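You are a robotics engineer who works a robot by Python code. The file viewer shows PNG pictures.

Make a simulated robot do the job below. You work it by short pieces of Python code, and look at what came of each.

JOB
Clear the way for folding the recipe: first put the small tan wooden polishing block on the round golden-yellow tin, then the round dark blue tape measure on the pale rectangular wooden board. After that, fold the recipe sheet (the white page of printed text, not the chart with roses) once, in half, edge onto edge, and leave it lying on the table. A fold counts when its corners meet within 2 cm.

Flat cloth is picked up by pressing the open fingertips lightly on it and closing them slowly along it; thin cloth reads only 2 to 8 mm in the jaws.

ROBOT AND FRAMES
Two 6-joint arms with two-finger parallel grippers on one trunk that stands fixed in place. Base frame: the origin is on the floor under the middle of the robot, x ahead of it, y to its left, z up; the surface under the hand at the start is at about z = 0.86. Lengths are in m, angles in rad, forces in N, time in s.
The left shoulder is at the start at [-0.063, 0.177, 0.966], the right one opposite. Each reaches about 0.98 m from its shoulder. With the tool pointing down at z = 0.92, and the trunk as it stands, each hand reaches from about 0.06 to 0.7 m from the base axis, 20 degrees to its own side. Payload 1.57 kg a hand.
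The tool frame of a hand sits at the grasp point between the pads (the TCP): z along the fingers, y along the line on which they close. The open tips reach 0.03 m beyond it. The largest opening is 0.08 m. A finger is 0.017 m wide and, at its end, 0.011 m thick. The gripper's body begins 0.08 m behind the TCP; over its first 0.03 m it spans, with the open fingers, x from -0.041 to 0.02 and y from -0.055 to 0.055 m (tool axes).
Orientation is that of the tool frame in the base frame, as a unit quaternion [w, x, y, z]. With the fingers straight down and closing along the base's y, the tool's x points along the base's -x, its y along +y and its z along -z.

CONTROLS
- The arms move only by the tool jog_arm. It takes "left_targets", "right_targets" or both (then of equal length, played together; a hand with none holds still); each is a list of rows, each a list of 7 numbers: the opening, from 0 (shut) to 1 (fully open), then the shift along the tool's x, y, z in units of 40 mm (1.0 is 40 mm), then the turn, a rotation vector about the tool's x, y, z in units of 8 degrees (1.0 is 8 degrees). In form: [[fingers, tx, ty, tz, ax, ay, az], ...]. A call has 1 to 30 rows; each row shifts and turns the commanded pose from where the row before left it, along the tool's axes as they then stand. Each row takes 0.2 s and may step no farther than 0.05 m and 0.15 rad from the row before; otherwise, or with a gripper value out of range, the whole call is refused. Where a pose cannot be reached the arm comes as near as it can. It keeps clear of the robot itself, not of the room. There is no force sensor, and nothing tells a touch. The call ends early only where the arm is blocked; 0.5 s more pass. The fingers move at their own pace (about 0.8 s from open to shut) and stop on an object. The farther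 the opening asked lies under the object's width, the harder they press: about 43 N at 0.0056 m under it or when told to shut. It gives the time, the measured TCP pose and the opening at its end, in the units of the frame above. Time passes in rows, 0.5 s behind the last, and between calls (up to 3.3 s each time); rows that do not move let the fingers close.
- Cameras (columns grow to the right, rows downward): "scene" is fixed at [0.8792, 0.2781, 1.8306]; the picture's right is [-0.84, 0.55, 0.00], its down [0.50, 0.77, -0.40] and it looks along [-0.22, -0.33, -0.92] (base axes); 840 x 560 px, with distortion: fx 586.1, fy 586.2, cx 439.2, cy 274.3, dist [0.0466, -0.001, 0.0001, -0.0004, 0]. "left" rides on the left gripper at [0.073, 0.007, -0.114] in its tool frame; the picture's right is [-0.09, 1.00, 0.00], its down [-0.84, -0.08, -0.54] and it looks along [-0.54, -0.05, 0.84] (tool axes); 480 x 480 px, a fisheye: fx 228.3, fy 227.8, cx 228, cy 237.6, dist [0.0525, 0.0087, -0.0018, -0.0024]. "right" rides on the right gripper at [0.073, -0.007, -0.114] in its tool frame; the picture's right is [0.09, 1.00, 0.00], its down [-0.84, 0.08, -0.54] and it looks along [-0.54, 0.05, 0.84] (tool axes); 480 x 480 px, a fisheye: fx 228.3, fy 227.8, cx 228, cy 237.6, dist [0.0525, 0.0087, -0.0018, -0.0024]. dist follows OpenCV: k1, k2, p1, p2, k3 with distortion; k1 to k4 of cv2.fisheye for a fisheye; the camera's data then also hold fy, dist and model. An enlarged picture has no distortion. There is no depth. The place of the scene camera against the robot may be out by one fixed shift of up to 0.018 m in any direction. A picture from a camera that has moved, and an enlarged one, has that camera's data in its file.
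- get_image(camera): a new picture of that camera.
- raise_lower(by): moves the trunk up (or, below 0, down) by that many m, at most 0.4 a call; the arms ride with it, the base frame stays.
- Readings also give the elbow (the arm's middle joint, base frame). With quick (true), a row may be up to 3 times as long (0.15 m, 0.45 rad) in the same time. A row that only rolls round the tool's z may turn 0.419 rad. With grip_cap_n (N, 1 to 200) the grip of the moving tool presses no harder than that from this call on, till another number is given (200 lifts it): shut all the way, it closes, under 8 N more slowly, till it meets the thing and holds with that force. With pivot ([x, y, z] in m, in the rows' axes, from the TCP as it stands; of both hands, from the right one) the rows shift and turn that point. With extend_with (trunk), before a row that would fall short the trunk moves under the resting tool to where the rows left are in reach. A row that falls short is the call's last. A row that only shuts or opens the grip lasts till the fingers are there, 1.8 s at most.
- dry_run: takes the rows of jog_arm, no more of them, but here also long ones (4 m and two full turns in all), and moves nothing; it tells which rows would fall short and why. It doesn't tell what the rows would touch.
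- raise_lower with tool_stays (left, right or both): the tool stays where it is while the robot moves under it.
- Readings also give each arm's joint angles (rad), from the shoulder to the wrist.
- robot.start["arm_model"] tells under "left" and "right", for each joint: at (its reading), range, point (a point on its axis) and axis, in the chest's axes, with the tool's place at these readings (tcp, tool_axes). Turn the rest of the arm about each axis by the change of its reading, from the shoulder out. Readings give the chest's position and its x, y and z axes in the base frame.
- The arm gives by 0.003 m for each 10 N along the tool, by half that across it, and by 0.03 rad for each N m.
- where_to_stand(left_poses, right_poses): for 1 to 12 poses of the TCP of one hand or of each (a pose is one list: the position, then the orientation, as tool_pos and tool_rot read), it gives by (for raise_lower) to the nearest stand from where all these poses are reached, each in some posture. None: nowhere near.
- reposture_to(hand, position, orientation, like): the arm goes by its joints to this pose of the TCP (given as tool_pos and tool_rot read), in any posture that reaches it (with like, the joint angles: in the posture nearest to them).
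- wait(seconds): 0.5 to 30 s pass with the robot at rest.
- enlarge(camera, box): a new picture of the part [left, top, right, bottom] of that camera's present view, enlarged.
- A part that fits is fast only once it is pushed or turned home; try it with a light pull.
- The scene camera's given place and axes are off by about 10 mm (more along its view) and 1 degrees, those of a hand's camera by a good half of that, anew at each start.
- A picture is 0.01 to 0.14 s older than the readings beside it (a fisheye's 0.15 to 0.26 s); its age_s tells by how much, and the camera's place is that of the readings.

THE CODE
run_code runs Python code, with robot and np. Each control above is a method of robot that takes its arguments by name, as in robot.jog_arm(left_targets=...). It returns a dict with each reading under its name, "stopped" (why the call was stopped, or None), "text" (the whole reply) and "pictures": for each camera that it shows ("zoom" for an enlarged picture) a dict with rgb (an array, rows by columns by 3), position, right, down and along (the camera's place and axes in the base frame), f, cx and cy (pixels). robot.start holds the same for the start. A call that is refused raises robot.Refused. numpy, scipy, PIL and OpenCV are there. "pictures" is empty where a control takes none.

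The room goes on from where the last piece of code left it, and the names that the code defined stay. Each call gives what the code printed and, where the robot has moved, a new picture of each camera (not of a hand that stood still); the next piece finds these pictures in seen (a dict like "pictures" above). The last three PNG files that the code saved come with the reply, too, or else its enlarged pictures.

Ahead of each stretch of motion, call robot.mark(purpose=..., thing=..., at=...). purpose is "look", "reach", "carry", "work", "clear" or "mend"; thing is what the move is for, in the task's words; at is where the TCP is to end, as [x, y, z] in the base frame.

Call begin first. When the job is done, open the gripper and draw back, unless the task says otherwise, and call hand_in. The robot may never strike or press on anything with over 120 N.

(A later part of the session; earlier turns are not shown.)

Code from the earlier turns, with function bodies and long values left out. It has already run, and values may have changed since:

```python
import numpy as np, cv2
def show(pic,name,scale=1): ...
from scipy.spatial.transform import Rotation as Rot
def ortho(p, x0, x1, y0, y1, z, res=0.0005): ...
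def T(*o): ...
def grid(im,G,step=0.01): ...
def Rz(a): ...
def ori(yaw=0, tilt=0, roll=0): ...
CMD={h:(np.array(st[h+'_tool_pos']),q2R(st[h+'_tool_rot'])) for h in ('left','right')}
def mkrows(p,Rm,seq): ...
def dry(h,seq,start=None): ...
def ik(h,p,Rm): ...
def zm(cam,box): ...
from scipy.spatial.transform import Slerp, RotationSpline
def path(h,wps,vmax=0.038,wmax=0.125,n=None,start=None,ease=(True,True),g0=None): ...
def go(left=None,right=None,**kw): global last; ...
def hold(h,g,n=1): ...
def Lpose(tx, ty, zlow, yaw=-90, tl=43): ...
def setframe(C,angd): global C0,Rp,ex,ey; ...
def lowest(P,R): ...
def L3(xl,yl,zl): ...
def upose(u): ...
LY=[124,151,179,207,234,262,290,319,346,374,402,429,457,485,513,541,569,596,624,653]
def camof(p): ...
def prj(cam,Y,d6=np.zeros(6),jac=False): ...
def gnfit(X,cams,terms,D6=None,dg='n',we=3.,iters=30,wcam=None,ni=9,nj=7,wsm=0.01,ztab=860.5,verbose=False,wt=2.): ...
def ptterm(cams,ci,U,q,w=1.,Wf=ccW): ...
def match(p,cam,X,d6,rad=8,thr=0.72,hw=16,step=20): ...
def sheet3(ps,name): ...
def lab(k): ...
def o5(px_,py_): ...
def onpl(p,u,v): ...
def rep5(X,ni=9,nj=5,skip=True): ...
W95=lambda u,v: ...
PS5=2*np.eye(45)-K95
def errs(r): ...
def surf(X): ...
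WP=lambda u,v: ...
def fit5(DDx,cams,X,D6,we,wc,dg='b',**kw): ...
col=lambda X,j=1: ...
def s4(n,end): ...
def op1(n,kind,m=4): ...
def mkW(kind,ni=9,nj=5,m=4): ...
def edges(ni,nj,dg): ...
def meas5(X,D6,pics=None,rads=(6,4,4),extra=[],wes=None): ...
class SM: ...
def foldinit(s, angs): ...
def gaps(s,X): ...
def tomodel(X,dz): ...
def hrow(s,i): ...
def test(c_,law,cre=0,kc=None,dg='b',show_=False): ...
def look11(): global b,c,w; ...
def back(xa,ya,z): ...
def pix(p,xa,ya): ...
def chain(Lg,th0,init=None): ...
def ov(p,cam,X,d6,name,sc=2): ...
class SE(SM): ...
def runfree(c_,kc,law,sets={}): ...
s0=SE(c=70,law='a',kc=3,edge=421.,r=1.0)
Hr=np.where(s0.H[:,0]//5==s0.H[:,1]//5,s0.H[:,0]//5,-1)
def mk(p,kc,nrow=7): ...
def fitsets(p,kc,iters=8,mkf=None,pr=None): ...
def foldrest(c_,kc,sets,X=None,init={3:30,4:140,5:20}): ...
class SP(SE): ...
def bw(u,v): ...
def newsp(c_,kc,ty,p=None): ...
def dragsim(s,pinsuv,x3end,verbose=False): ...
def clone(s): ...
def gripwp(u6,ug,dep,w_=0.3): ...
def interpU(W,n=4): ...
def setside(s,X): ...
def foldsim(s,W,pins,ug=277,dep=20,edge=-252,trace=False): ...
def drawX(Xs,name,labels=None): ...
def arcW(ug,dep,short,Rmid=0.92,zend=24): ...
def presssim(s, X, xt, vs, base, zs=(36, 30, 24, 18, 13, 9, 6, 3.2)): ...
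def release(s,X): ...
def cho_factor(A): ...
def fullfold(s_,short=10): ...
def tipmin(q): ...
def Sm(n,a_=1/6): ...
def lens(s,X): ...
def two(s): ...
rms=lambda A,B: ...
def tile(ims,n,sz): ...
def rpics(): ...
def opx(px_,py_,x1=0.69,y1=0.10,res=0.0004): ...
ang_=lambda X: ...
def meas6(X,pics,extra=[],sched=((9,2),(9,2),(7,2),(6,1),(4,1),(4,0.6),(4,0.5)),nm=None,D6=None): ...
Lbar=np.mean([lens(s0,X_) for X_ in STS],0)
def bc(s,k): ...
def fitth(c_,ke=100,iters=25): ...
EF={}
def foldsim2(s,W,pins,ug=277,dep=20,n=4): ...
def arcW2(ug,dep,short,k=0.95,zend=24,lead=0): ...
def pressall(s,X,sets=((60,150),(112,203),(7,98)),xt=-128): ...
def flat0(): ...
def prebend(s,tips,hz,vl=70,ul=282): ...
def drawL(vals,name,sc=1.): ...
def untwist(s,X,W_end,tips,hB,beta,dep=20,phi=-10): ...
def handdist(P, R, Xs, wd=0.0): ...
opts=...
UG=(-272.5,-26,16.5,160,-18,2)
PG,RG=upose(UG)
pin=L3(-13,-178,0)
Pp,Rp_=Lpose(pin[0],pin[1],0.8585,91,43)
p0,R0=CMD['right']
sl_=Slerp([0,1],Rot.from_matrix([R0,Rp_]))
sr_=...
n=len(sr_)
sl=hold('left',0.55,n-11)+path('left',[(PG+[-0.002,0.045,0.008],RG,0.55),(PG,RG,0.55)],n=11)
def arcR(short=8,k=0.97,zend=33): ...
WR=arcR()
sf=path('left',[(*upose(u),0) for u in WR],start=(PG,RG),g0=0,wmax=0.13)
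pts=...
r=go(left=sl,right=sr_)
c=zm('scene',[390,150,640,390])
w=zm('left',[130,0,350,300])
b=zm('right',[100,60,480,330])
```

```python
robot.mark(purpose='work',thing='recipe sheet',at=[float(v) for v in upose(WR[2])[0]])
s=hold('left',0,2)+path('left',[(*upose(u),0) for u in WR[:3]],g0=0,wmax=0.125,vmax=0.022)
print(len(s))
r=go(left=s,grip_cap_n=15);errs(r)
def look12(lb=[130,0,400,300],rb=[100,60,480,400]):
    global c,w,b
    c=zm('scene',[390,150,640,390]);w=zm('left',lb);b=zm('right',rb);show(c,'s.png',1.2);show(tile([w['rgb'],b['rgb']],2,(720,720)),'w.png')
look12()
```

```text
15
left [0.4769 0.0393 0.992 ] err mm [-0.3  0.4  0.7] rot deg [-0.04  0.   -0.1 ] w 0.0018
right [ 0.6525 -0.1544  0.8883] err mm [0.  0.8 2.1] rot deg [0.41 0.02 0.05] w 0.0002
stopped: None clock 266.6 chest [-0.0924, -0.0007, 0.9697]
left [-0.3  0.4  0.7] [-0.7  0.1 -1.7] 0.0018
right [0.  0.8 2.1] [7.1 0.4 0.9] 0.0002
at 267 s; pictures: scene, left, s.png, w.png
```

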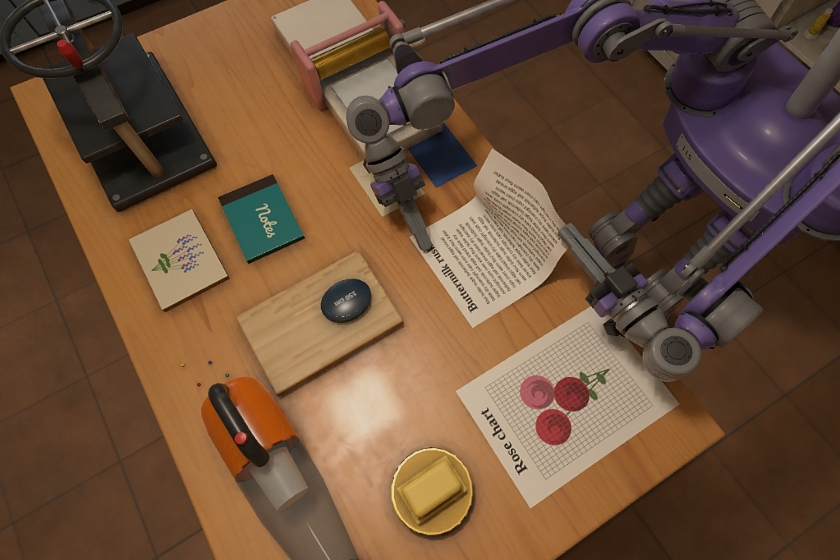

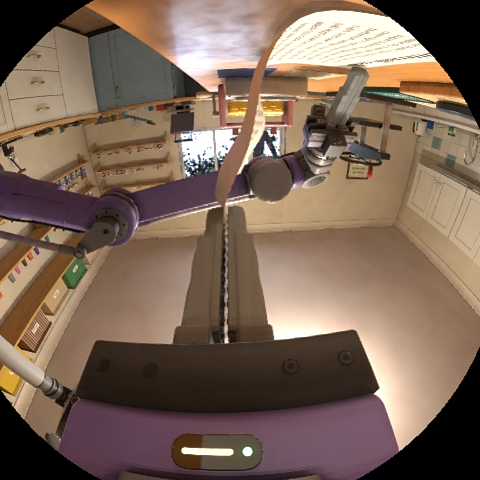

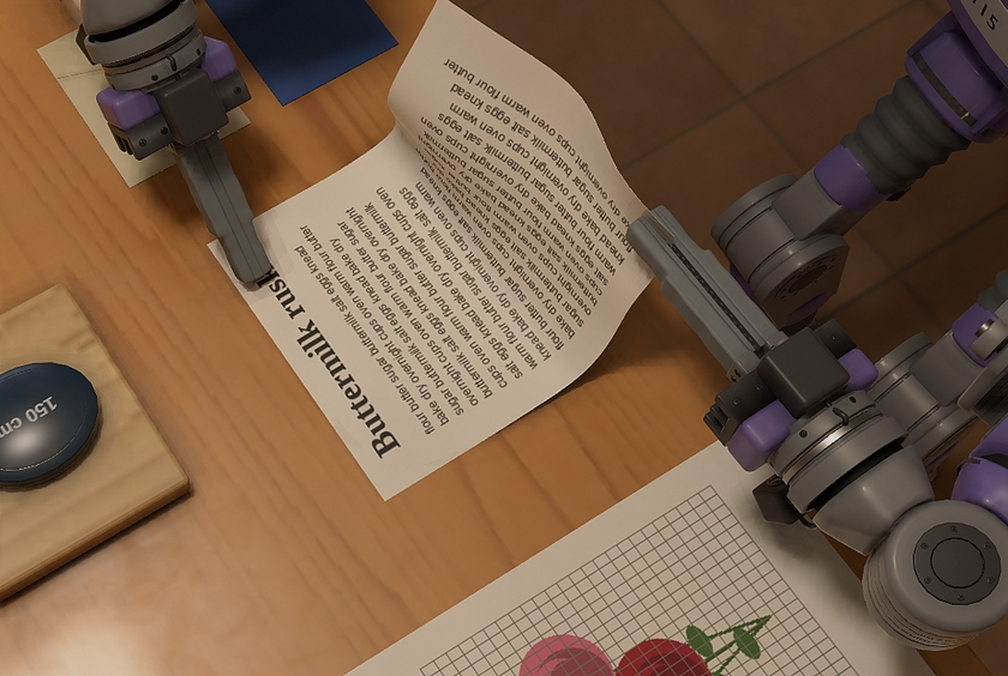

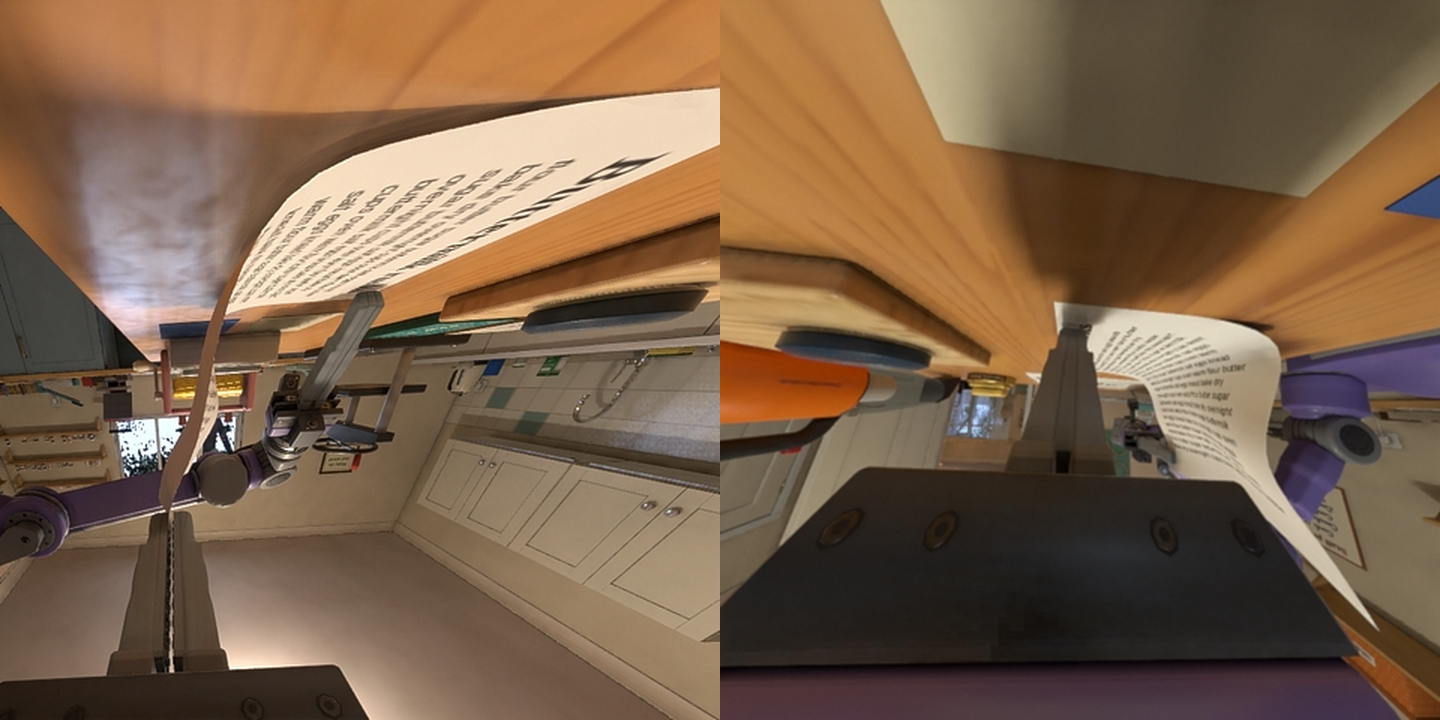

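```python
def toB(Y): return Y@Rz(1.07).T+np.array([661.9,37.3,859.5])
def toL(X): return (X-np.array([661.9,37.3,859.5]))@Rz(1.07)
def simW(s_,W,pn=[(u,v) for u in(2,22) for v in(176,180)]):
    setframe((0,0),0)
    try: return foldsim2(s_,W,pn,ug=279,dep=25)
    finally: setframe((0.6619,0.0373),1.07)
up=dict(c=c,w=w,b=b);cU=zm('scene',[440,140,590,300]);bU=zm('right',[230,130,450,330]);up.update(c1=cU,b1=bU)
s_=clone(EF[120]);s_.ty=np.radians(35);s,X,tr=simW(s_,[UG]+WR[:3]);Xg=toB(X)
ov(cU,camof(cU),Xg,np.zeros(6),'o1.png',1.2);ov(bU,camof(bU),Xg,np.zeros(6),'o2.png',1.5)
```

```text
at 267 s; pictures: o1.png, o2.png
```

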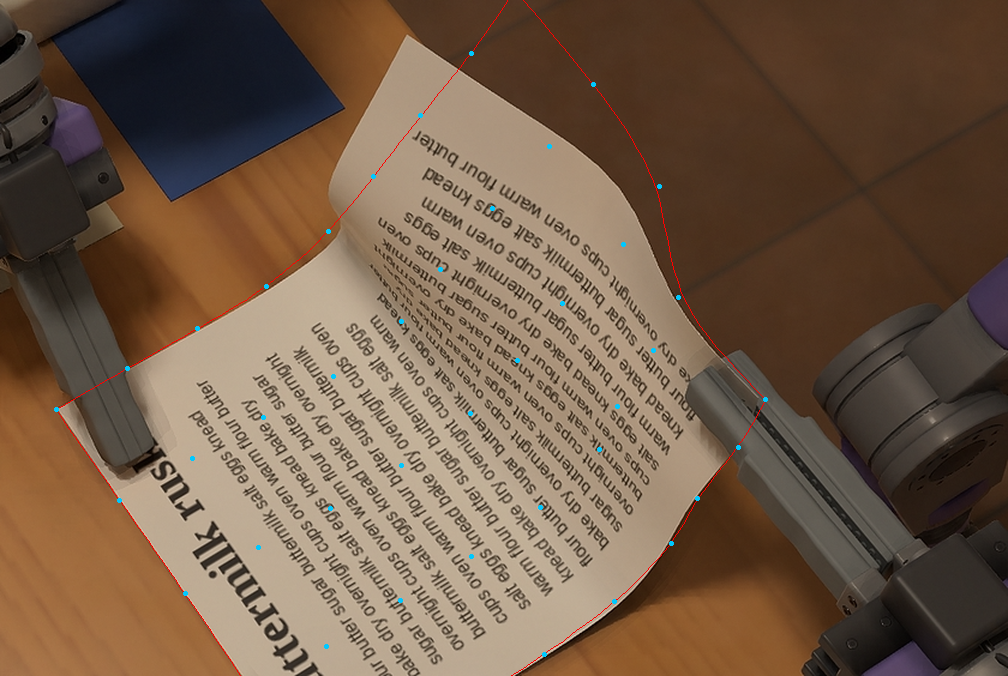

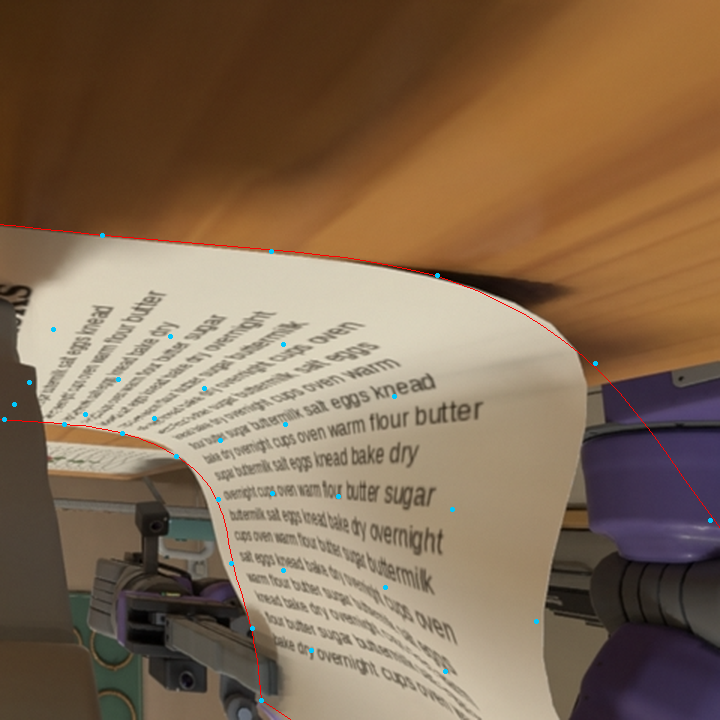

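```python
Ap=T((cU,406/1.2-.1,37/1.2-.1),(b,658/1.5-1/6,631/1.5-1/6));print(Ap)
setframe((0,0),0)
s2=clone(s);s2.wp=s.wp+[(np.eye(45)[44],toL(Ap[0]*1000),np.full(3,1.))];s2.km=np.where(Hr==4,0.35,1.);Xg=toB(s2.step(X));setframe((0.6619,0.0373),1.07)
picsU=[cU,bU,b];exU=[(0,np.array([[297,210.]]),np.array([[406,37]])/1.2-.1,4.),(2,np.array([[297,210.]]),np.array([[658,631]])/1.5-1/6,4.)]
X5,D6e,M=meas6(Xg,picsU,exU,nm=2,sched=((9,2),(9,1),(7,1),(6,1),(6,0.5),(4,0.5),(4,0.4)))
rep5(X5);print(toL(X5).reshape(9,5,3)[:,[0,2,4]].reshape(9,9).round(0));print(ang_(X5));show(np.hstack([M[0][4],M[1][4]]),'m.png')
```

```text
(array([ 0.4999, -0.1662,  1.0144]), [0.0003, 0.0003])
[363, 303] [ 1.4  7.   0.   0.  12.1  0.   0.1  1.6]
   z | lu | lv | diag a | diag b
 11.5   3.5   2.0   0.5   0.9   |  37.1  37.3  37.3  37.2  37.3   |  52.5  52.2  51.9  52.6   |  64.6  64.6  63.8  64.9   |  64.0  63.7  63.6  64.0
  4.8   3.1   3.4   0.5   0.5   |  37.2  36.8  36.9  36.7  36.4   |  52.7  52.2  51.6  52.7   |  64.3  63.9  63.2  64.5   |  63.9  63.9  63.5  63.8
  2.6   5.3   1.3   1.0   0.5   |  36.7  36.4  36.5  36.4  36.8   |  52.1  52.4  51.7  52.7   |  63.8  63.9  63.2  64.3   |  63.7  63.6  63.6  63.8
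  5.3   5.6   2.2   1.6   2.0   |  37.4  36.3  37.3  39.3  38.5   |  52.3  52.0  51.9  52.4   |  63.5  63.7  65.0  65.5   |  64.0  63.5  64.3  64.8
 12.4  10.0   9.8  10.4  15.8   |  36.5  37.3  35.9  38.8  37.8   |  51.9  51.9  52.3  52.4   |  63.1  62.7  62.3  64.6   |  63.4  63.0  63.4  65.0
 44.0  41.5  44.2  48.6  52.1   |  36.7  36.3  36.8  37.1  37.0   |  50.9  51.2  51.6  52.2   |  61.6  63.3  63.1  63.5   |  63.0  61.4  63.1  64.2
 80.1  77.5  79.5  85.2  88.8   |  37.4  36.9  36.7  36.8  37.1   |  50.1  50.2  51.0  52.7   |  61.8  64.4  62.1  62.8   |  63.5  60.9  64.9  64.3
113.5 110.7 108.7 114.8 124.3   |  37.1  37.4  37.4  37.0  37.0   |  50.9  51.7  52.5  52.3   |  62.5  62.9  63.6  63.0   |  64.7  64.1  64.3  64.5
150.5 148.0 144.6 147.5 154.4   |   0.0   0.0   0.0   0.0   0.0   |  52.4  52.4  52.2  51.7   |   0.0   0.0   0.0   0.0   |   0.0   0.0   0.0   0.0
[[   2.    0.   12.    1. -104.    3.   -1. -208.    1.]
 [ -34.    1.    5.  -36. -104.    4.  -38. -208.    1.]
 [ -71.    1.    3.  -73. -103.    2.  -75. -207.    1.]
 [-108.    2.    6. -110. -102.    3. -111. -207.    3.]
 [-145.    2.   13. -146. -102.   10. -147. -206.   16.]
 [-163.    0.   44. -157. -101.   45. -138. -202.   53.]
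 [-169.   -1.   81. -167. -101.   80. -134. -199.   89.]
 [-186.   -1.  114. -189. -104.  109. -145. -197.  125.]
 [-184.   -1.  151. -199. -103.  145. -166. -201.  155.]]
 v1[-3  1 -3  2] v2[1 4 0 1] v3[10  6 11 11] v4[53 46 60 78] v5[ 22   9 -25 -23] v6[-19 -10 -29 -43] v7[ 29  40  21 -12] other 40
at 267 s; pictures: m.png
```

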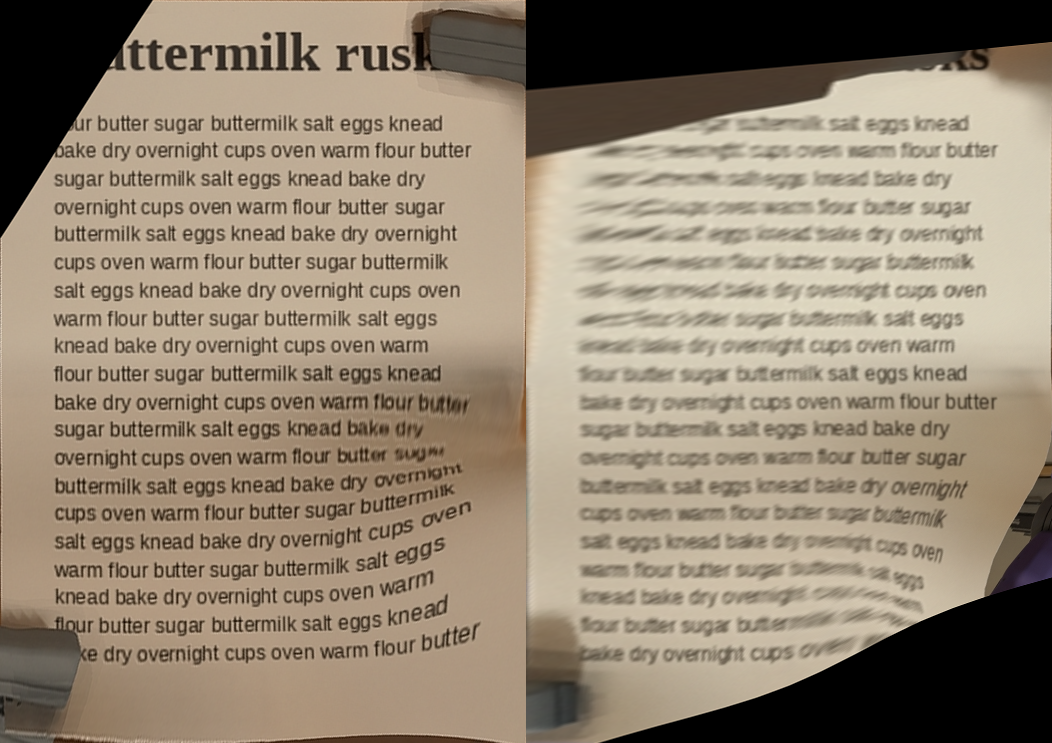

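```python
robot.mark(purpose='work',thing='recipe sheet',at=[float(v) for v in upose(WR[-1])[0]])
s=path('left',[(*upose(u),0) for u in WR[3:]],wmax=0.125,vmax=0.022)
print(len(s),min(lowest(q[0],q[1]) for q in s))
r=go(left=s);errs(r)
def look13(lb=[130,60,380,300],rb=[130,80,430,330]):
    global c,w,b
    c=zm('scene',[390,180,590,370]);w=zm('left',lb);b=zm('right',rb);show(grid(*ortho(c,0.47,0.70,-0.20,0.08,0.861,0.0003)),'s.png');show(tile([w['rgb'],b['rgb']],2,(720,720)),'w.png')
look13()
```

```text
17 0.8680569093237144
left [0.633  0.0428 0.9043] err mm [-0.   1.3  1.6] rot deg [-0.06  0.16 -0.25] w 0.0018
right [ 0.6518 -0.1548  0.8883] err mm [-0.7  0.4  2.1] rot deg [ 0.51 -0.02 -0.05] w 0.0002
stopped: None clock 270.6 chest [-0.0925, -0.0006, 0.9697]
left [-0.   1.3  1.6] [-1.1  2.8 -4.4] 0.0018
right [-0.7  0.4  2.1] [ 8.9 -0.4 -0.9] 0.0002
at 271 s; pictures: scene, left, s.png, w.png
```

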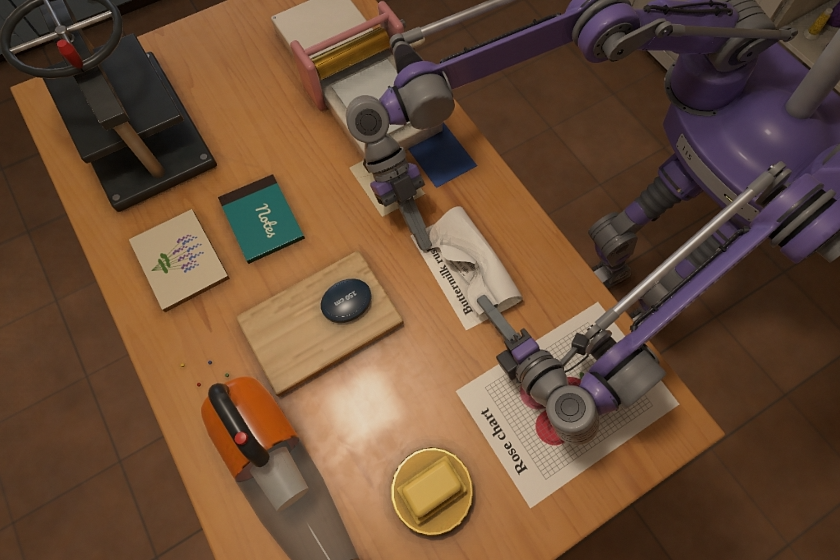

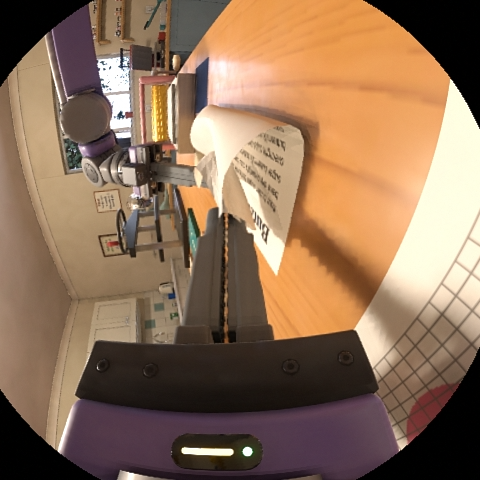

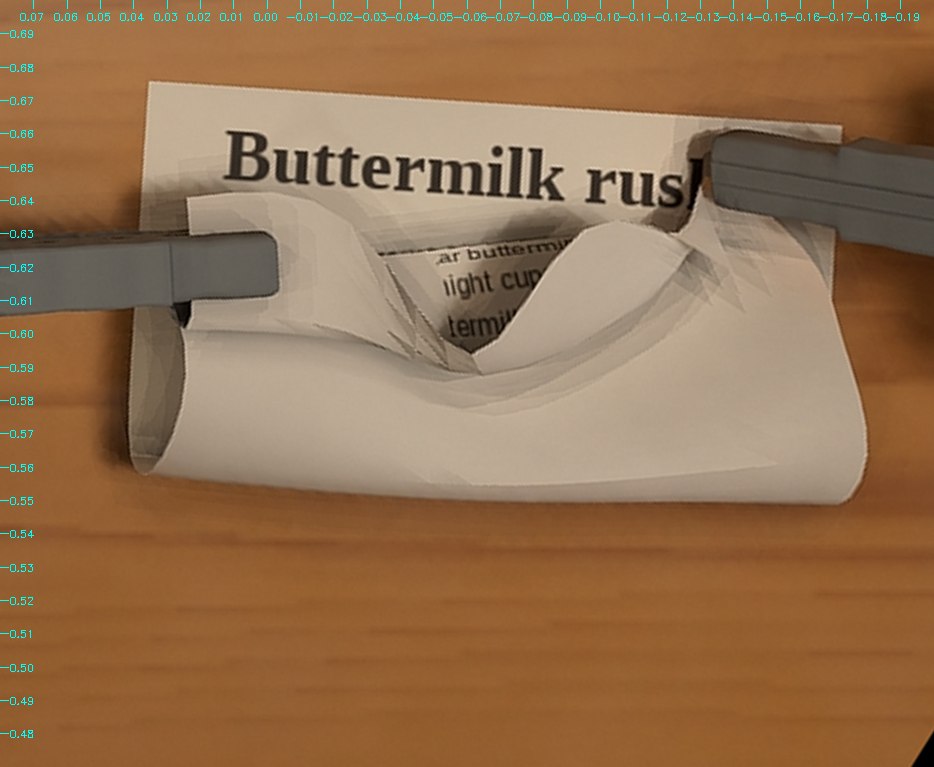

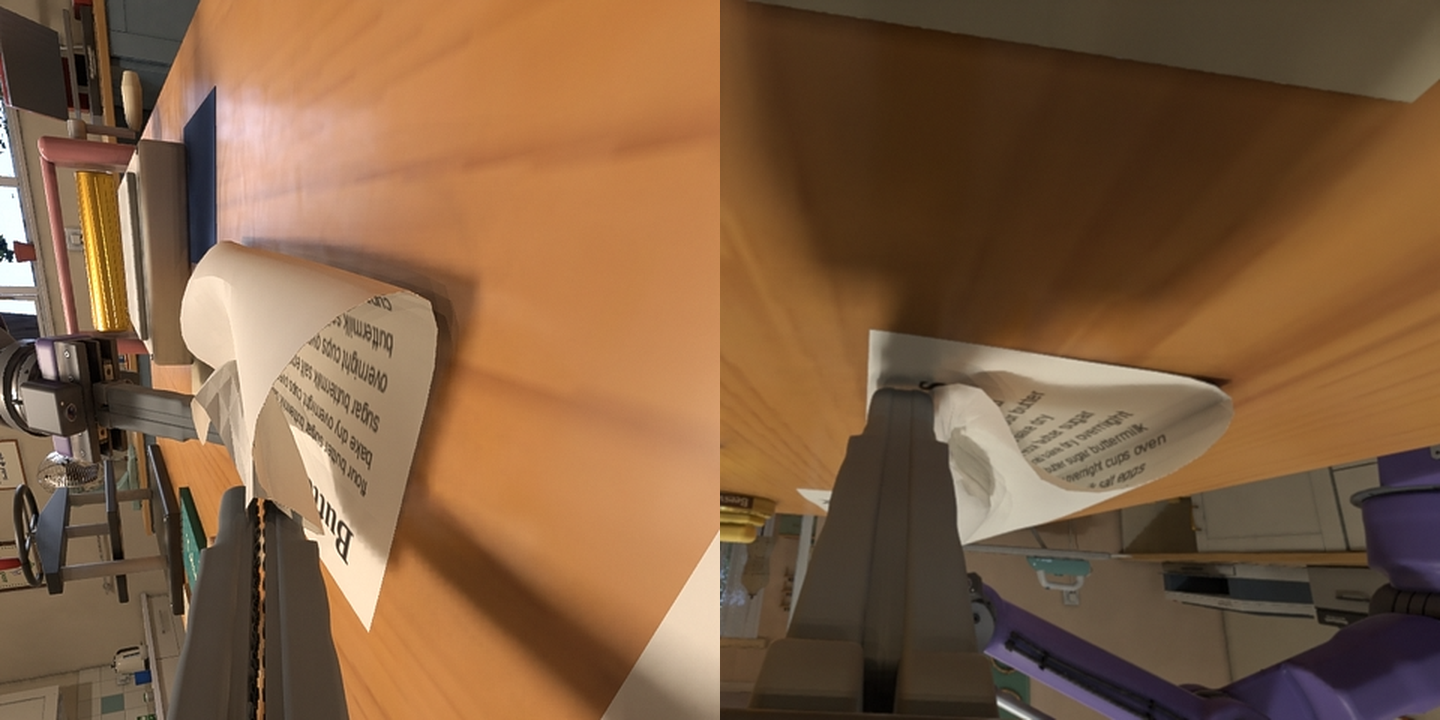

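```python
cr=dict(c=c,w=w,b=b)
c1=zm('scene',[410,195,535,335]);w1=zm('left',[170,90,320,280]);b1=zm('right',[190,140,390,270]);cr.update(c1=c1,w1=w1,b1=b1)
show(c1,'c1.png',1.5);show(w1,'w1.png',2);show(b1,'b1.png',2)
```

```text
at 271 s; pictures: c1.png, w1.png, b1.png
```

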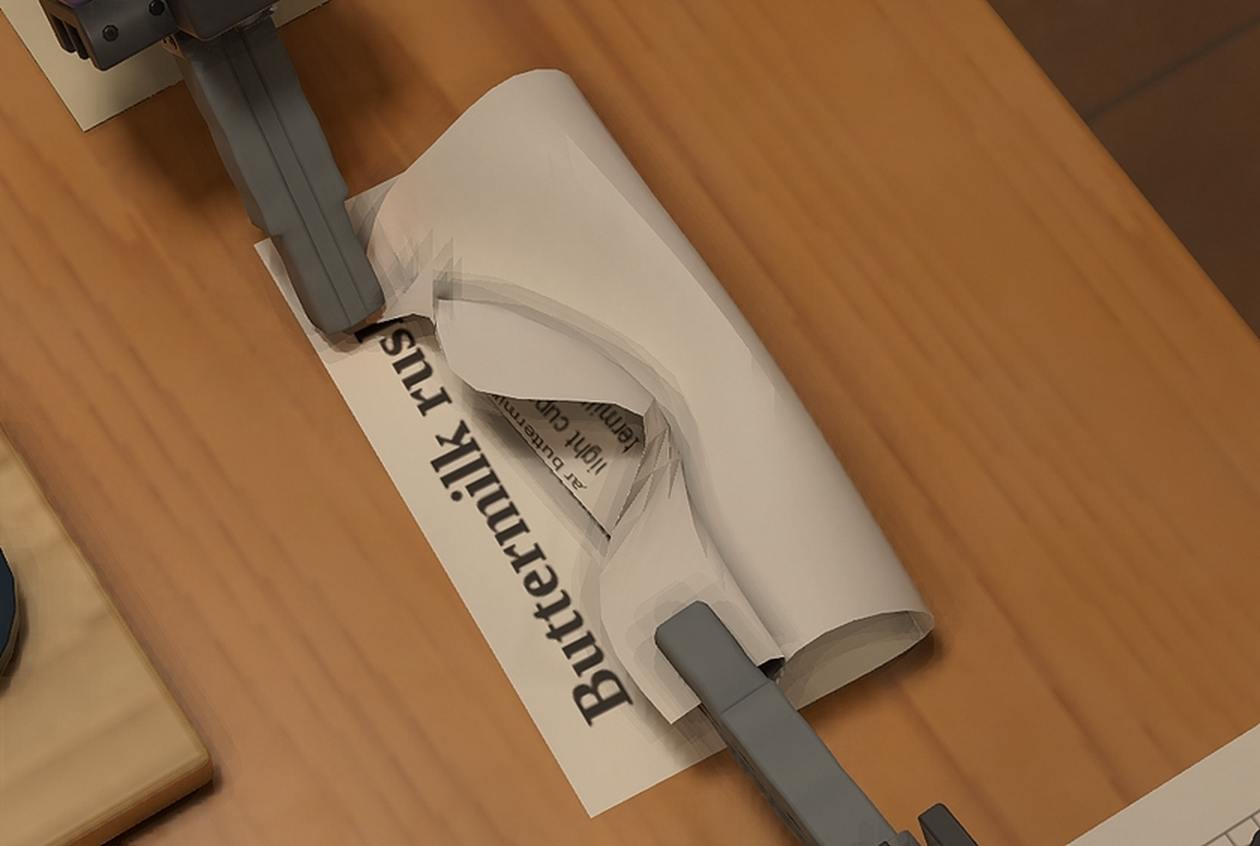

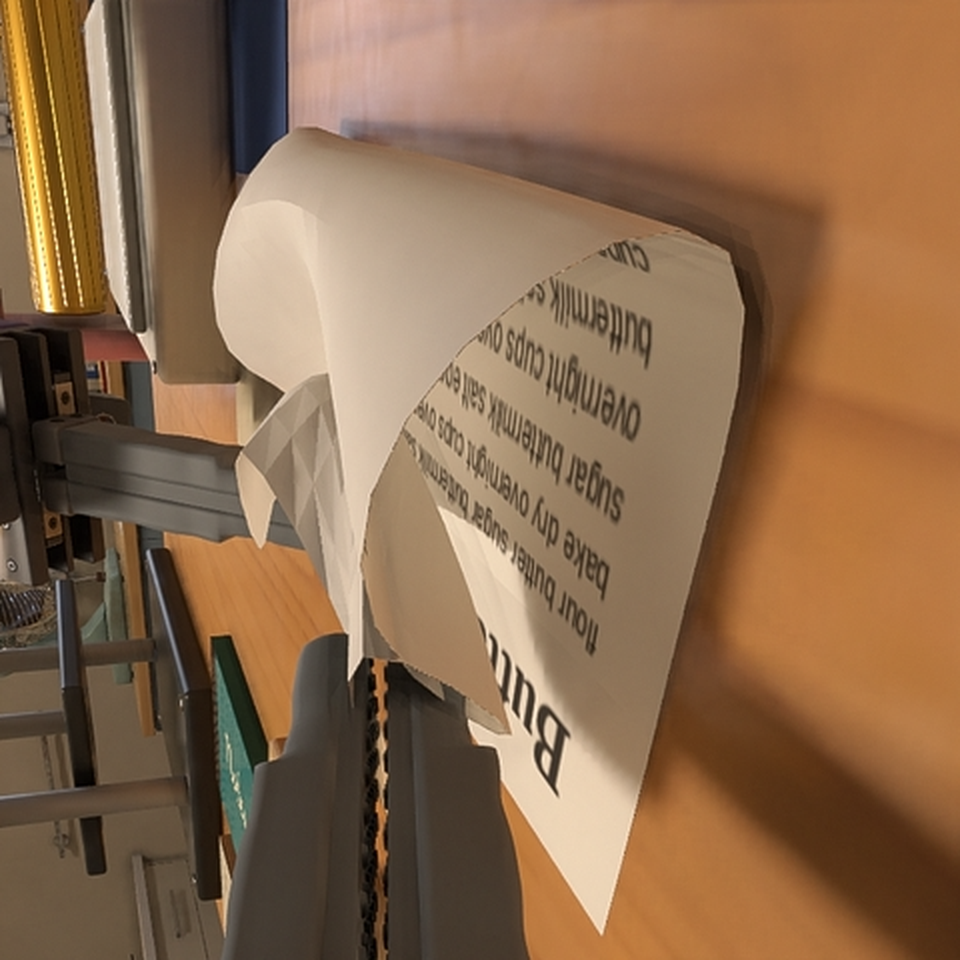

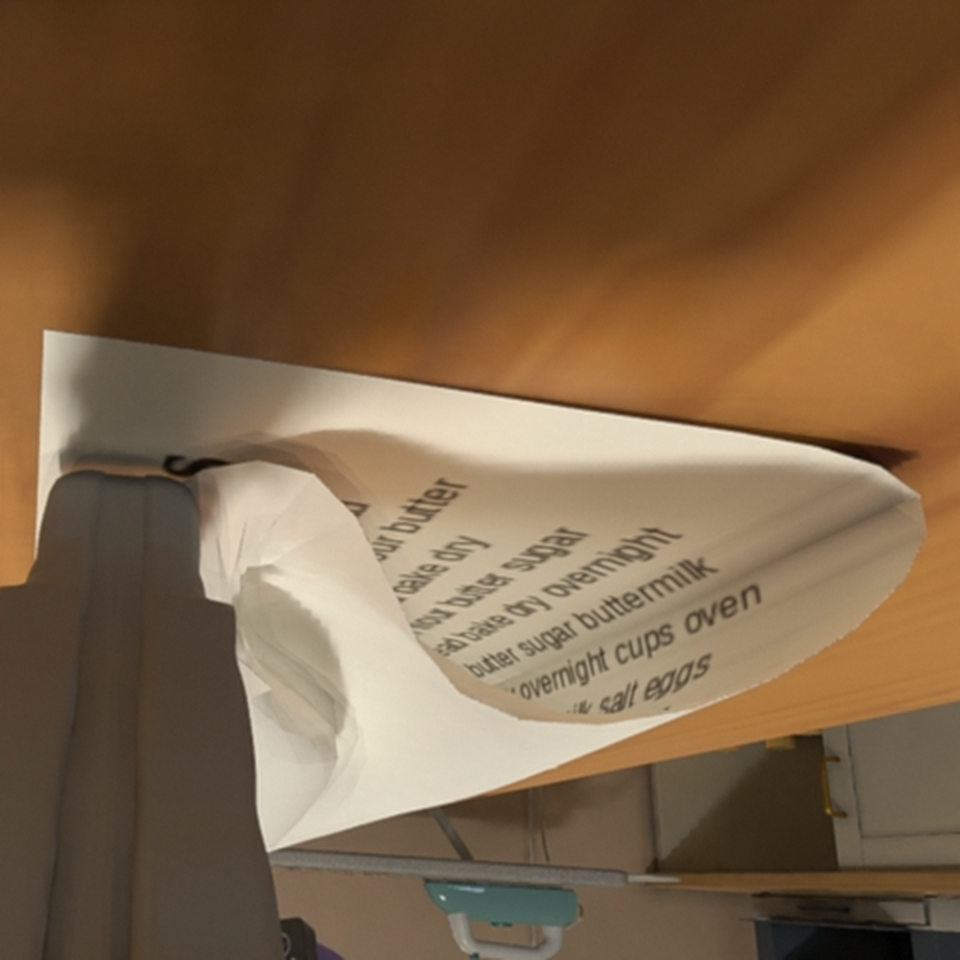

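```python
robot.mark(purpose='mend',thing='recipe sheet',at=[float(v) for v in upose(WR[3])[0]])
s=path('left',[(*upose(u),0) for u in (WR[4],WR[3])],wmax=0.11,vmax=0.016)
print(len(s))
r=go(left=s);errs(r)
c=zm('scene',[400,170,570,350]);w=zm('left',[130,0,400,260]);b=zm('right',[150,100,450,380]);show(c,'s.png',1.3);show(tile([w['rgb'],b['rgb']],2,(800,800)),'w.png')
```

```text
13
left [0.5383 0.0408 0.9947] err mm [-0.7  1.   1.5] rot deg [ 0.02  0.15 -0.1 ] w 0.0018
right [ 0.6517 -0.1547  0.8883] err mm [-0.8  0.5  2.1] rot deg [ 0.51 -0.02 -0.05] w 0.0002
stopped: None clock 273.7 chest [-0.0924, -0.0008, 0.9697]
left [-0.7  1.   1.5] [ 0.3  2.6 -1.8] 0.0018
right [-0.8  0.5  2.1] [ 8.9 -0.4 -0.9] 0.0002
at 274 s; pictures: scene, left, s.png, w.png
```

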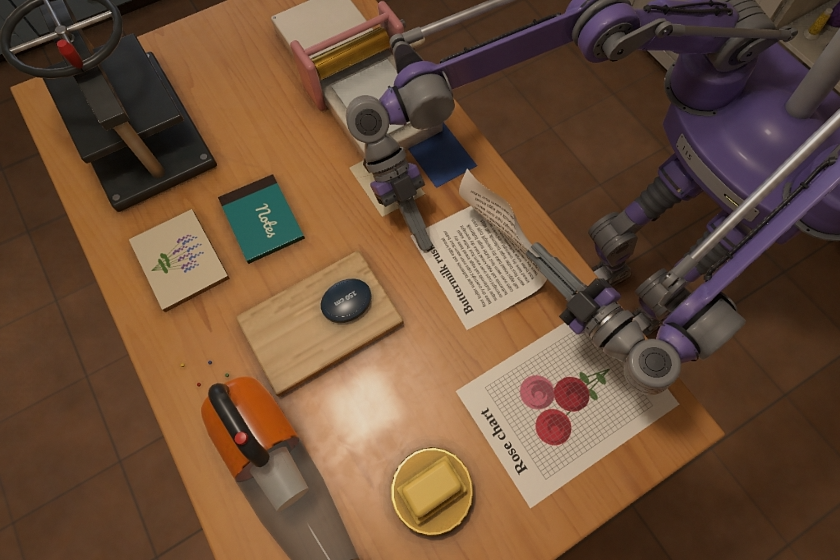

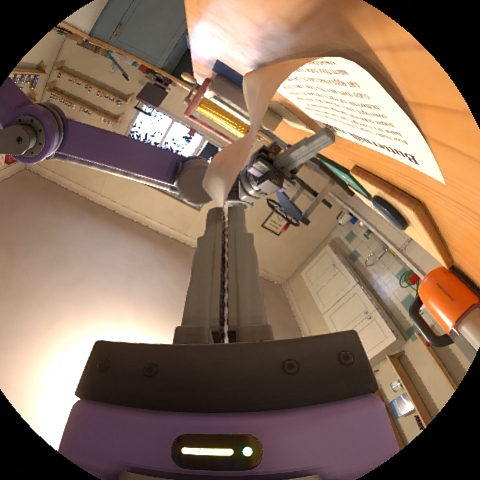

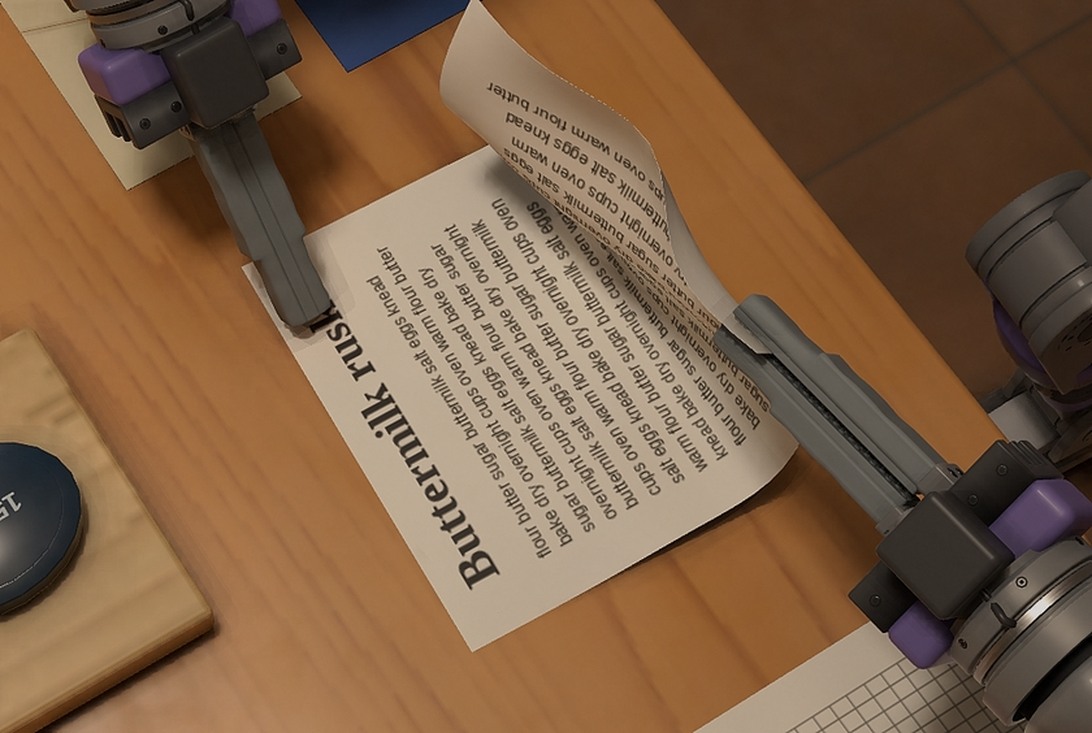

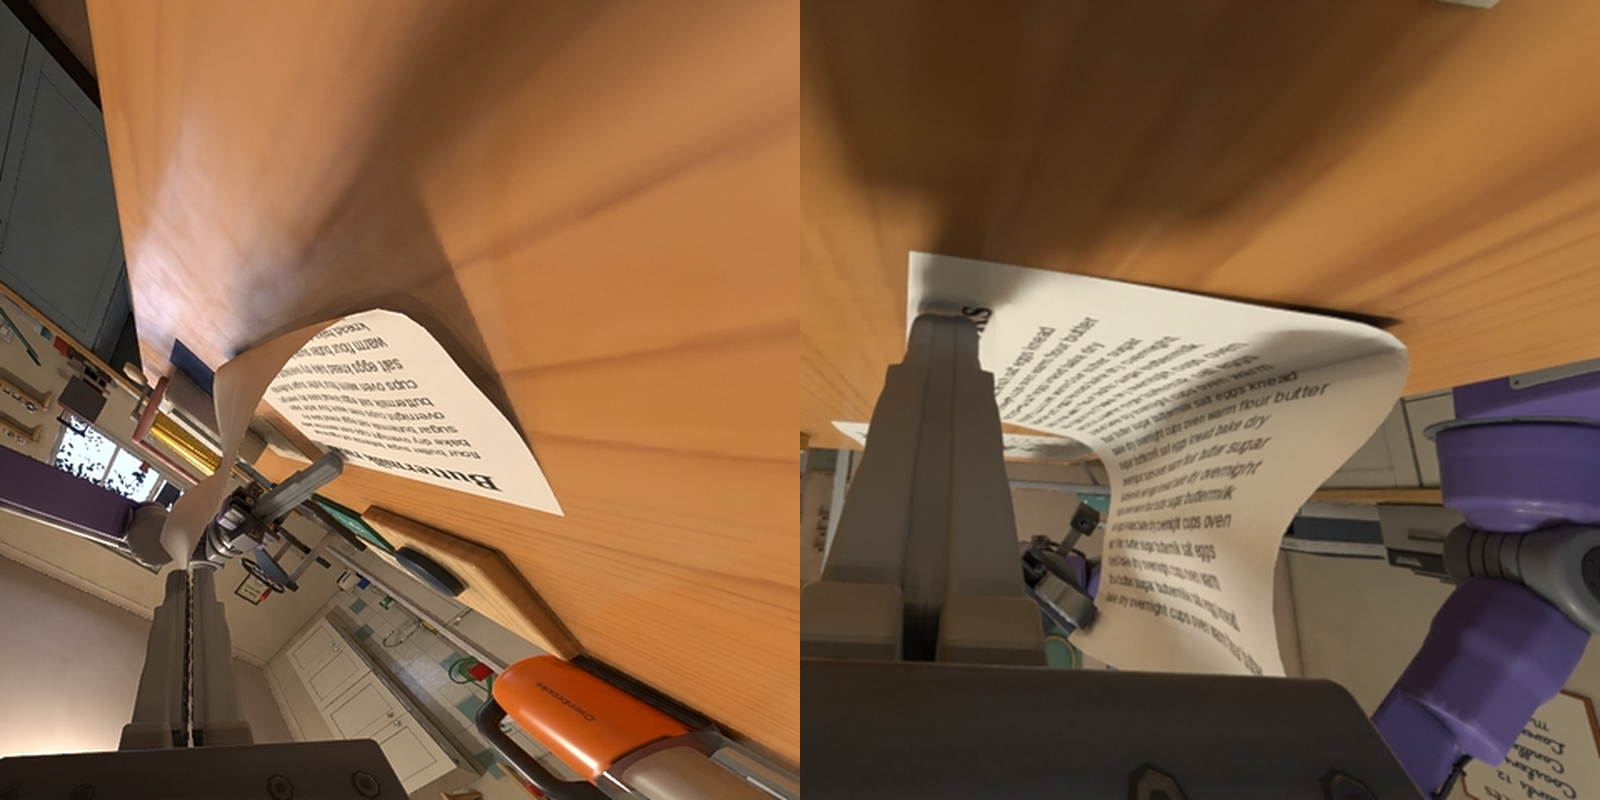

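```python
up2=dict(c=c,w=w,b=b)
Ap=T((c,475/1.3-.1,-3/1.3-.1),(b,470/ (800/480),470/(800/480))) if False else None
cU2=zm('scene',[425,150,565,300]);bU2=zm('right',[210,140,420,400]);wU2=zm('left',[190,30,460,230]);up2.update(c1=cU2,b1=bU2,w1=wU2)
def rotz(X,P,deg): return (X-P)@Rz(deg).T+P
Xg=rotz(X5,np.array([653.,-141,0]),-4.3);Y=Xg.reshape(9,5,3).copy()
ax=Y[4,0]-Y[4,4];ax/=np.linalg.norm(ax);Rr=Rot.from_rotvec(ax*np.radians(22)).as_matrix();Y[5:]=(Y[5:]-Y[4].mean(0))@Rr.T+Y[4].mean(0);Xg=Y.reshape(-1,3)
ov(cU2,camof(cU2),Xg,np.zeros(6),'o1.png',1.3);ov(bU2,camof(bU2),Xg,np.zeros(6),'o2.png',1.8)
```

```text
at 274 s; pictures: o1.png, o2.png
```

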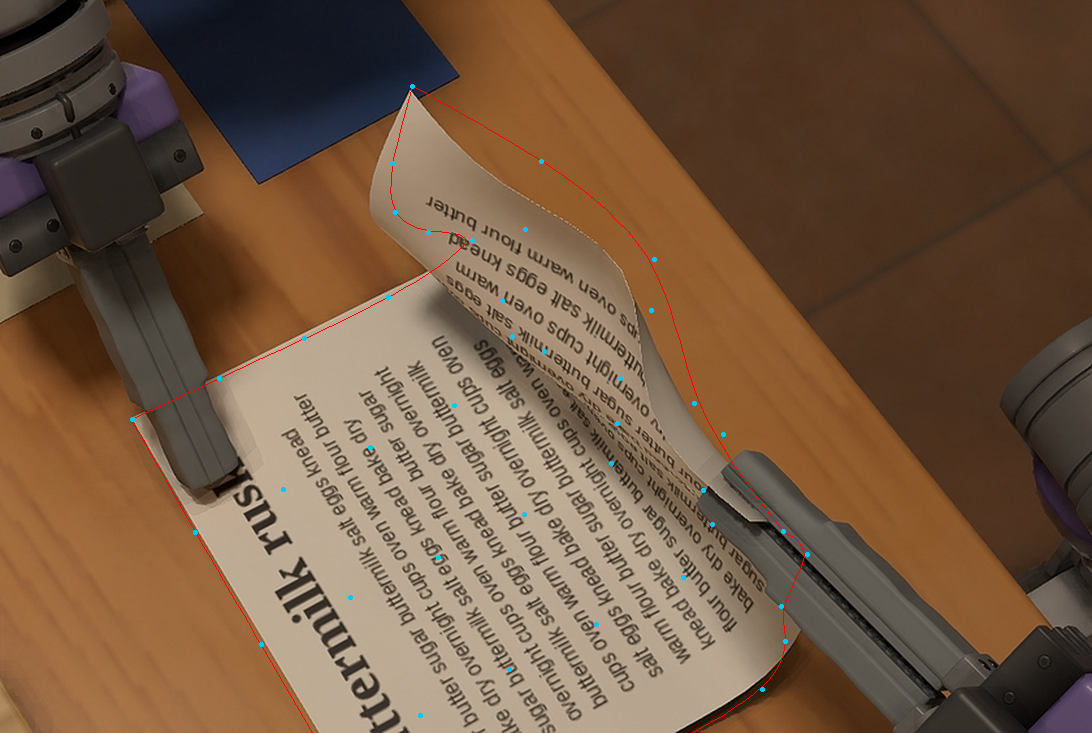

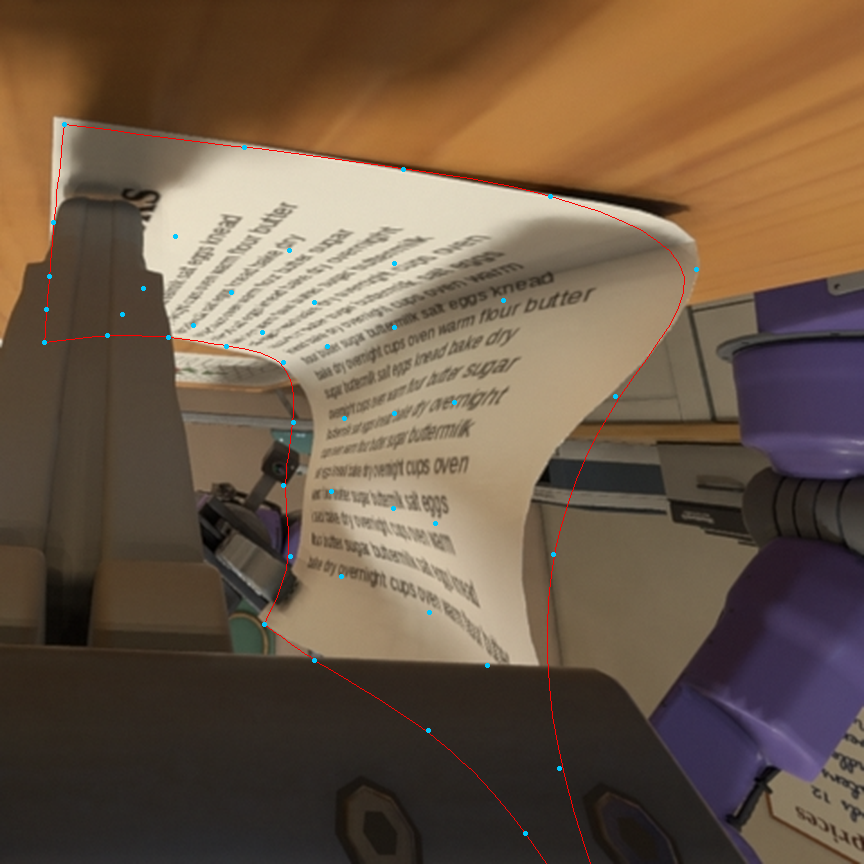

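```python
from scipy.spatial import cKDTree
def silterm(cams,ci,side,pts,w_=2.):
    tt=np.linspace(0,1,240);U={'L':np.c_[297*tt,0*tt],'R':np.c_[297*tt,0*tt+210],'N':np.c_[0*tt+297,210*tt],'F':np.c_[0*tt,210*tt]}[side];Wall=WP(U[:,0],U[:,1]);pts=np.array(pts,float)
    def t(X,D6):
        qq,JY,Jc,z=prj(cams[ci],Wall@X,D6[ci],True);i=np.clip(cKDTree(qq).query(pts)[1],1,238);tg=qq[i+1]-qq[i-1];tg/=np.linalg.norm(tg,axis=1)[:,None]+1e-9;n=np.c_[-tg[:,1],tg[:,0]]*(w_*z[i]/cams[ci]['f'])[:,None]
        return ((qq[i]-pts)*n).sum(1),Wall[i],np.einsum('na,nad->nd',n,JY[i]),ci,np.einsum('na,nad->nd',n,Jc[i])
    return t
_edges_saved=edges
def useL(L_):
    global edges
    def edges(ni,nj,dg):
        E,L,U=_edges_saved(ni,nj,dg)
        if L_ is not None and (ni,nj,dg)==(9,5,'b'):
            m={tuple(sorted(e_)):l for e_,l in zip(s0.E.tolist(),L_)};L=np.array([m[tuple(sorted(e_))] for e_ in E.tolist()])
        return E,L,U
def meas7(X,pics,extra=[],sil=[],nm=None,sched=((0,2),(0,2),(9,2),(7,1),(6,1),(4,0.7),(4,0.5))):
    cams=[camof(p) for p in pics];D6=np.zeros((len(pics),6));wc=np.array([[3]*6]+[[1/5,1/5,1/5,1/2,1/2,1/2]]*(len(pics)-1));M=None
    for rad,we in sched:
        DD=[]
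        if rad:
            M=[match(p,cams[i],PS5@X,D6[i],rad=rad) for i,p in enumerate(pics[:nm])]
            for i,m in enumerate(M):
                if len(m[0]):
                    k=np.linalg.norm(m[3],axis=1)<(0.7 if rad<5 else rad*0.4)
                    if k.sum(): DD.append((i,m[0][k],m[1][k],2 if rad<7 else 0.7))
        tt=[ptterm(cams,ci,U,q,w_,WP) for ci,U,q,w_ in DD+extra]+[silterm(cams,*a_) for a_ in sil]
        X,D6,cs=gnfit(X,cams,tt,D6,'b',we,wcam=wc,ni=9,nj=5,wsm=0.003 if rad else 0.02)
    print([len(d_[1]) for d_ in DD],cs.round(1));return X,D6,M
sc_=lambda P,k:(np.array(P,float)+0.5)/k-0.5
def tex(line,x): return ((LY[line-1]+1)*0.4,x*0.4)
picsV=[cU2,bU2,wU2];useL(Lbar)
exV=[(0,np.array([[297,210.],[0,210.],tex(20,470),tex(19,441),tex(18,431),tex(1,441),tex(4,421),tex(5,463)]),sc_([[412,90],[133,419],[428,201],[449,237],[446,262],[290,430],[381,370],[414,361]],1.3),2.),
     (1,np.array([[0,210.],tex(11,470),tex(12,403),tex(13,420),tex(14,463),tex(16,442),tex(20,55),tex(16,55),tex(11,55)]),sc_([[54,117],[594,294],[519,331],[520,363],[507,396],[467,465],[308,563],[315,472],[315,374]],1.8),1.5)]
silV=[(0,'N',sc_([[450,137],[500,185],[555,213],[597,241],[622,272],[655,345],[690,420]],1.3)),(0,'R',sc_([[380,150],[370,197]],1.3)),
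      (1,'R',sc_([[400,168],[600,205],[697,250],[680,310],[620,385],[560,440],[530,510],[524,590],[536,660]],1.8)),(1,'L',sc_([[200,340],[280,360],[312,410],[310,480],[300,560]],1.8))]
exV[0]=(0,exV[0][1][[0,1,2,3,4,5]],exV[0][2][[0,1,2,3,4,5]],2.)
X6,D6f,M=meas7(Xg,picsV,exV,silV,nm=2);useL(None)
rep5(X6);print(toL(X6).reshape(9,5,3)[:,[0,2,4]].reshape(9,9).round(0));print(ang_(X6));show(np.hstack([M[0][4],M[1][4]]),'m.png');ov(wU2,camof(wU2),X6,D6f[2],'o1.png',1.5)
```

```text
[269, 222] [ 10.5  23.5  23.8 116.7   5.8   2.7   5.3   2.4  33.7   0.    0.2   2.4]
   z | lu | lv | diag a | diag b
  9.1   2.9   2.6   1.0   1.0   |  36.7  37.2  37.2  37.5  37.1   |  52.5  52.0  51.8  52.1   |  63.4  64.2  63.5  64.9   |  63.9  63.7  63.8  63.7
  0.5   5.1   5.9   2.2   1.6   |  37.1  36.6  36.6  36.4  36.3   |  52.3  52.1  51.4  52.6   |  63.8  63.3  62.9  64.6   |  63.9  63.9  63.3  63.6
  6.4   9.1   3.2   3.3   2.6   |  37.9  36.2  36.5  36.1  36.7   |  52.0  52.3  51.7  52.9   |  63.5  63.8  63.0  63.9   |  63.5  63.2  63.4  63.7
  4.7   9.0   2.9   2.9   4.4   |  36.7  37.0  38.3  41.1  37.8   |  51.1  51.8  51.8  51.8   |  61.5  63.9  65.9  66.5   |  63.9  64.0  65.1  65.2
 16.0   9.9   7.9   6.3  11.0   |  37.1  38.8  34.8  33.3  38.7   |  51.5  51.6  52.5  53.9   |  64.1  62.3  61.2  66.9   |  62.9  62.3  62.8  60.1
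 49.6  46.8  42.3  37.0  42.0   |  36.7  37.4  37.4  42.6  34.3   |  50.6  51.3  52.0  51.7   |  61.4  64.3  63.5  66.2   |  62.2  62.4  65.9  62.5
 85.5  77.8  76.0  70.5  66.2   |  37.5  36.4  37.7  38.4  36.3   |  50.6  51.1  50.6  52.1   |  60.1  64.1  62.1  62.0   |  64.3  60.7  66.1  64.2
122.5 113.6 108.5 105.6 102.4   |  37.2  36.1  37.7  37.2  37.1   |  50.7  51.5  52.9  52.7   |  61.5  62.3  64.8  59.2   |  64.6  64.5  63.6  63.7
156.8 145.6 145.9 142.2 134.1   |   0.0   0.0   0.0   0.0   0.0   |  52.1  53.3  51.5  52.0   |   0.0   0.0   0.0   0.0   |   0.0   0.0   0.0   0.0
[[  12.   -1.   10.    5. -105.    3.   -3. -209.    1.]
 [ -24.    1.    1.  -32. -103.    6.  -40. -206.    2.]
 [ -60.    4.    7.  -68. -100.    4.  -77. -204.    3.]
 [ -98.    5.    5. -105.  -97.    3. -113. -200.    5.]
 [-133.    9.   16. -142.  -93.    8. -150. -199.   11.]
 [-148.    5.   50. -138.  -95.   43. -127. -198.   43.]
 [-141.    3.   86. -122.  -96.   76. -103. -196.   67.]
 [-135.    1.  123. -140. -100.  109. -100. -197.  103.]
 [-121.   -2.  157. -136. -102.  146. -119. -202.  135.]]
 v1[ 6  1 -6  1] v2[-9  4 -2 -2] v3[18  2  8  2] v4[ 65  66  93 103] v5[28 27  4  1] v6[-25 -34 -68 -68] v7[30 55 28  6] other 51
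at 274 s; pictures: m.png, o1.png
```

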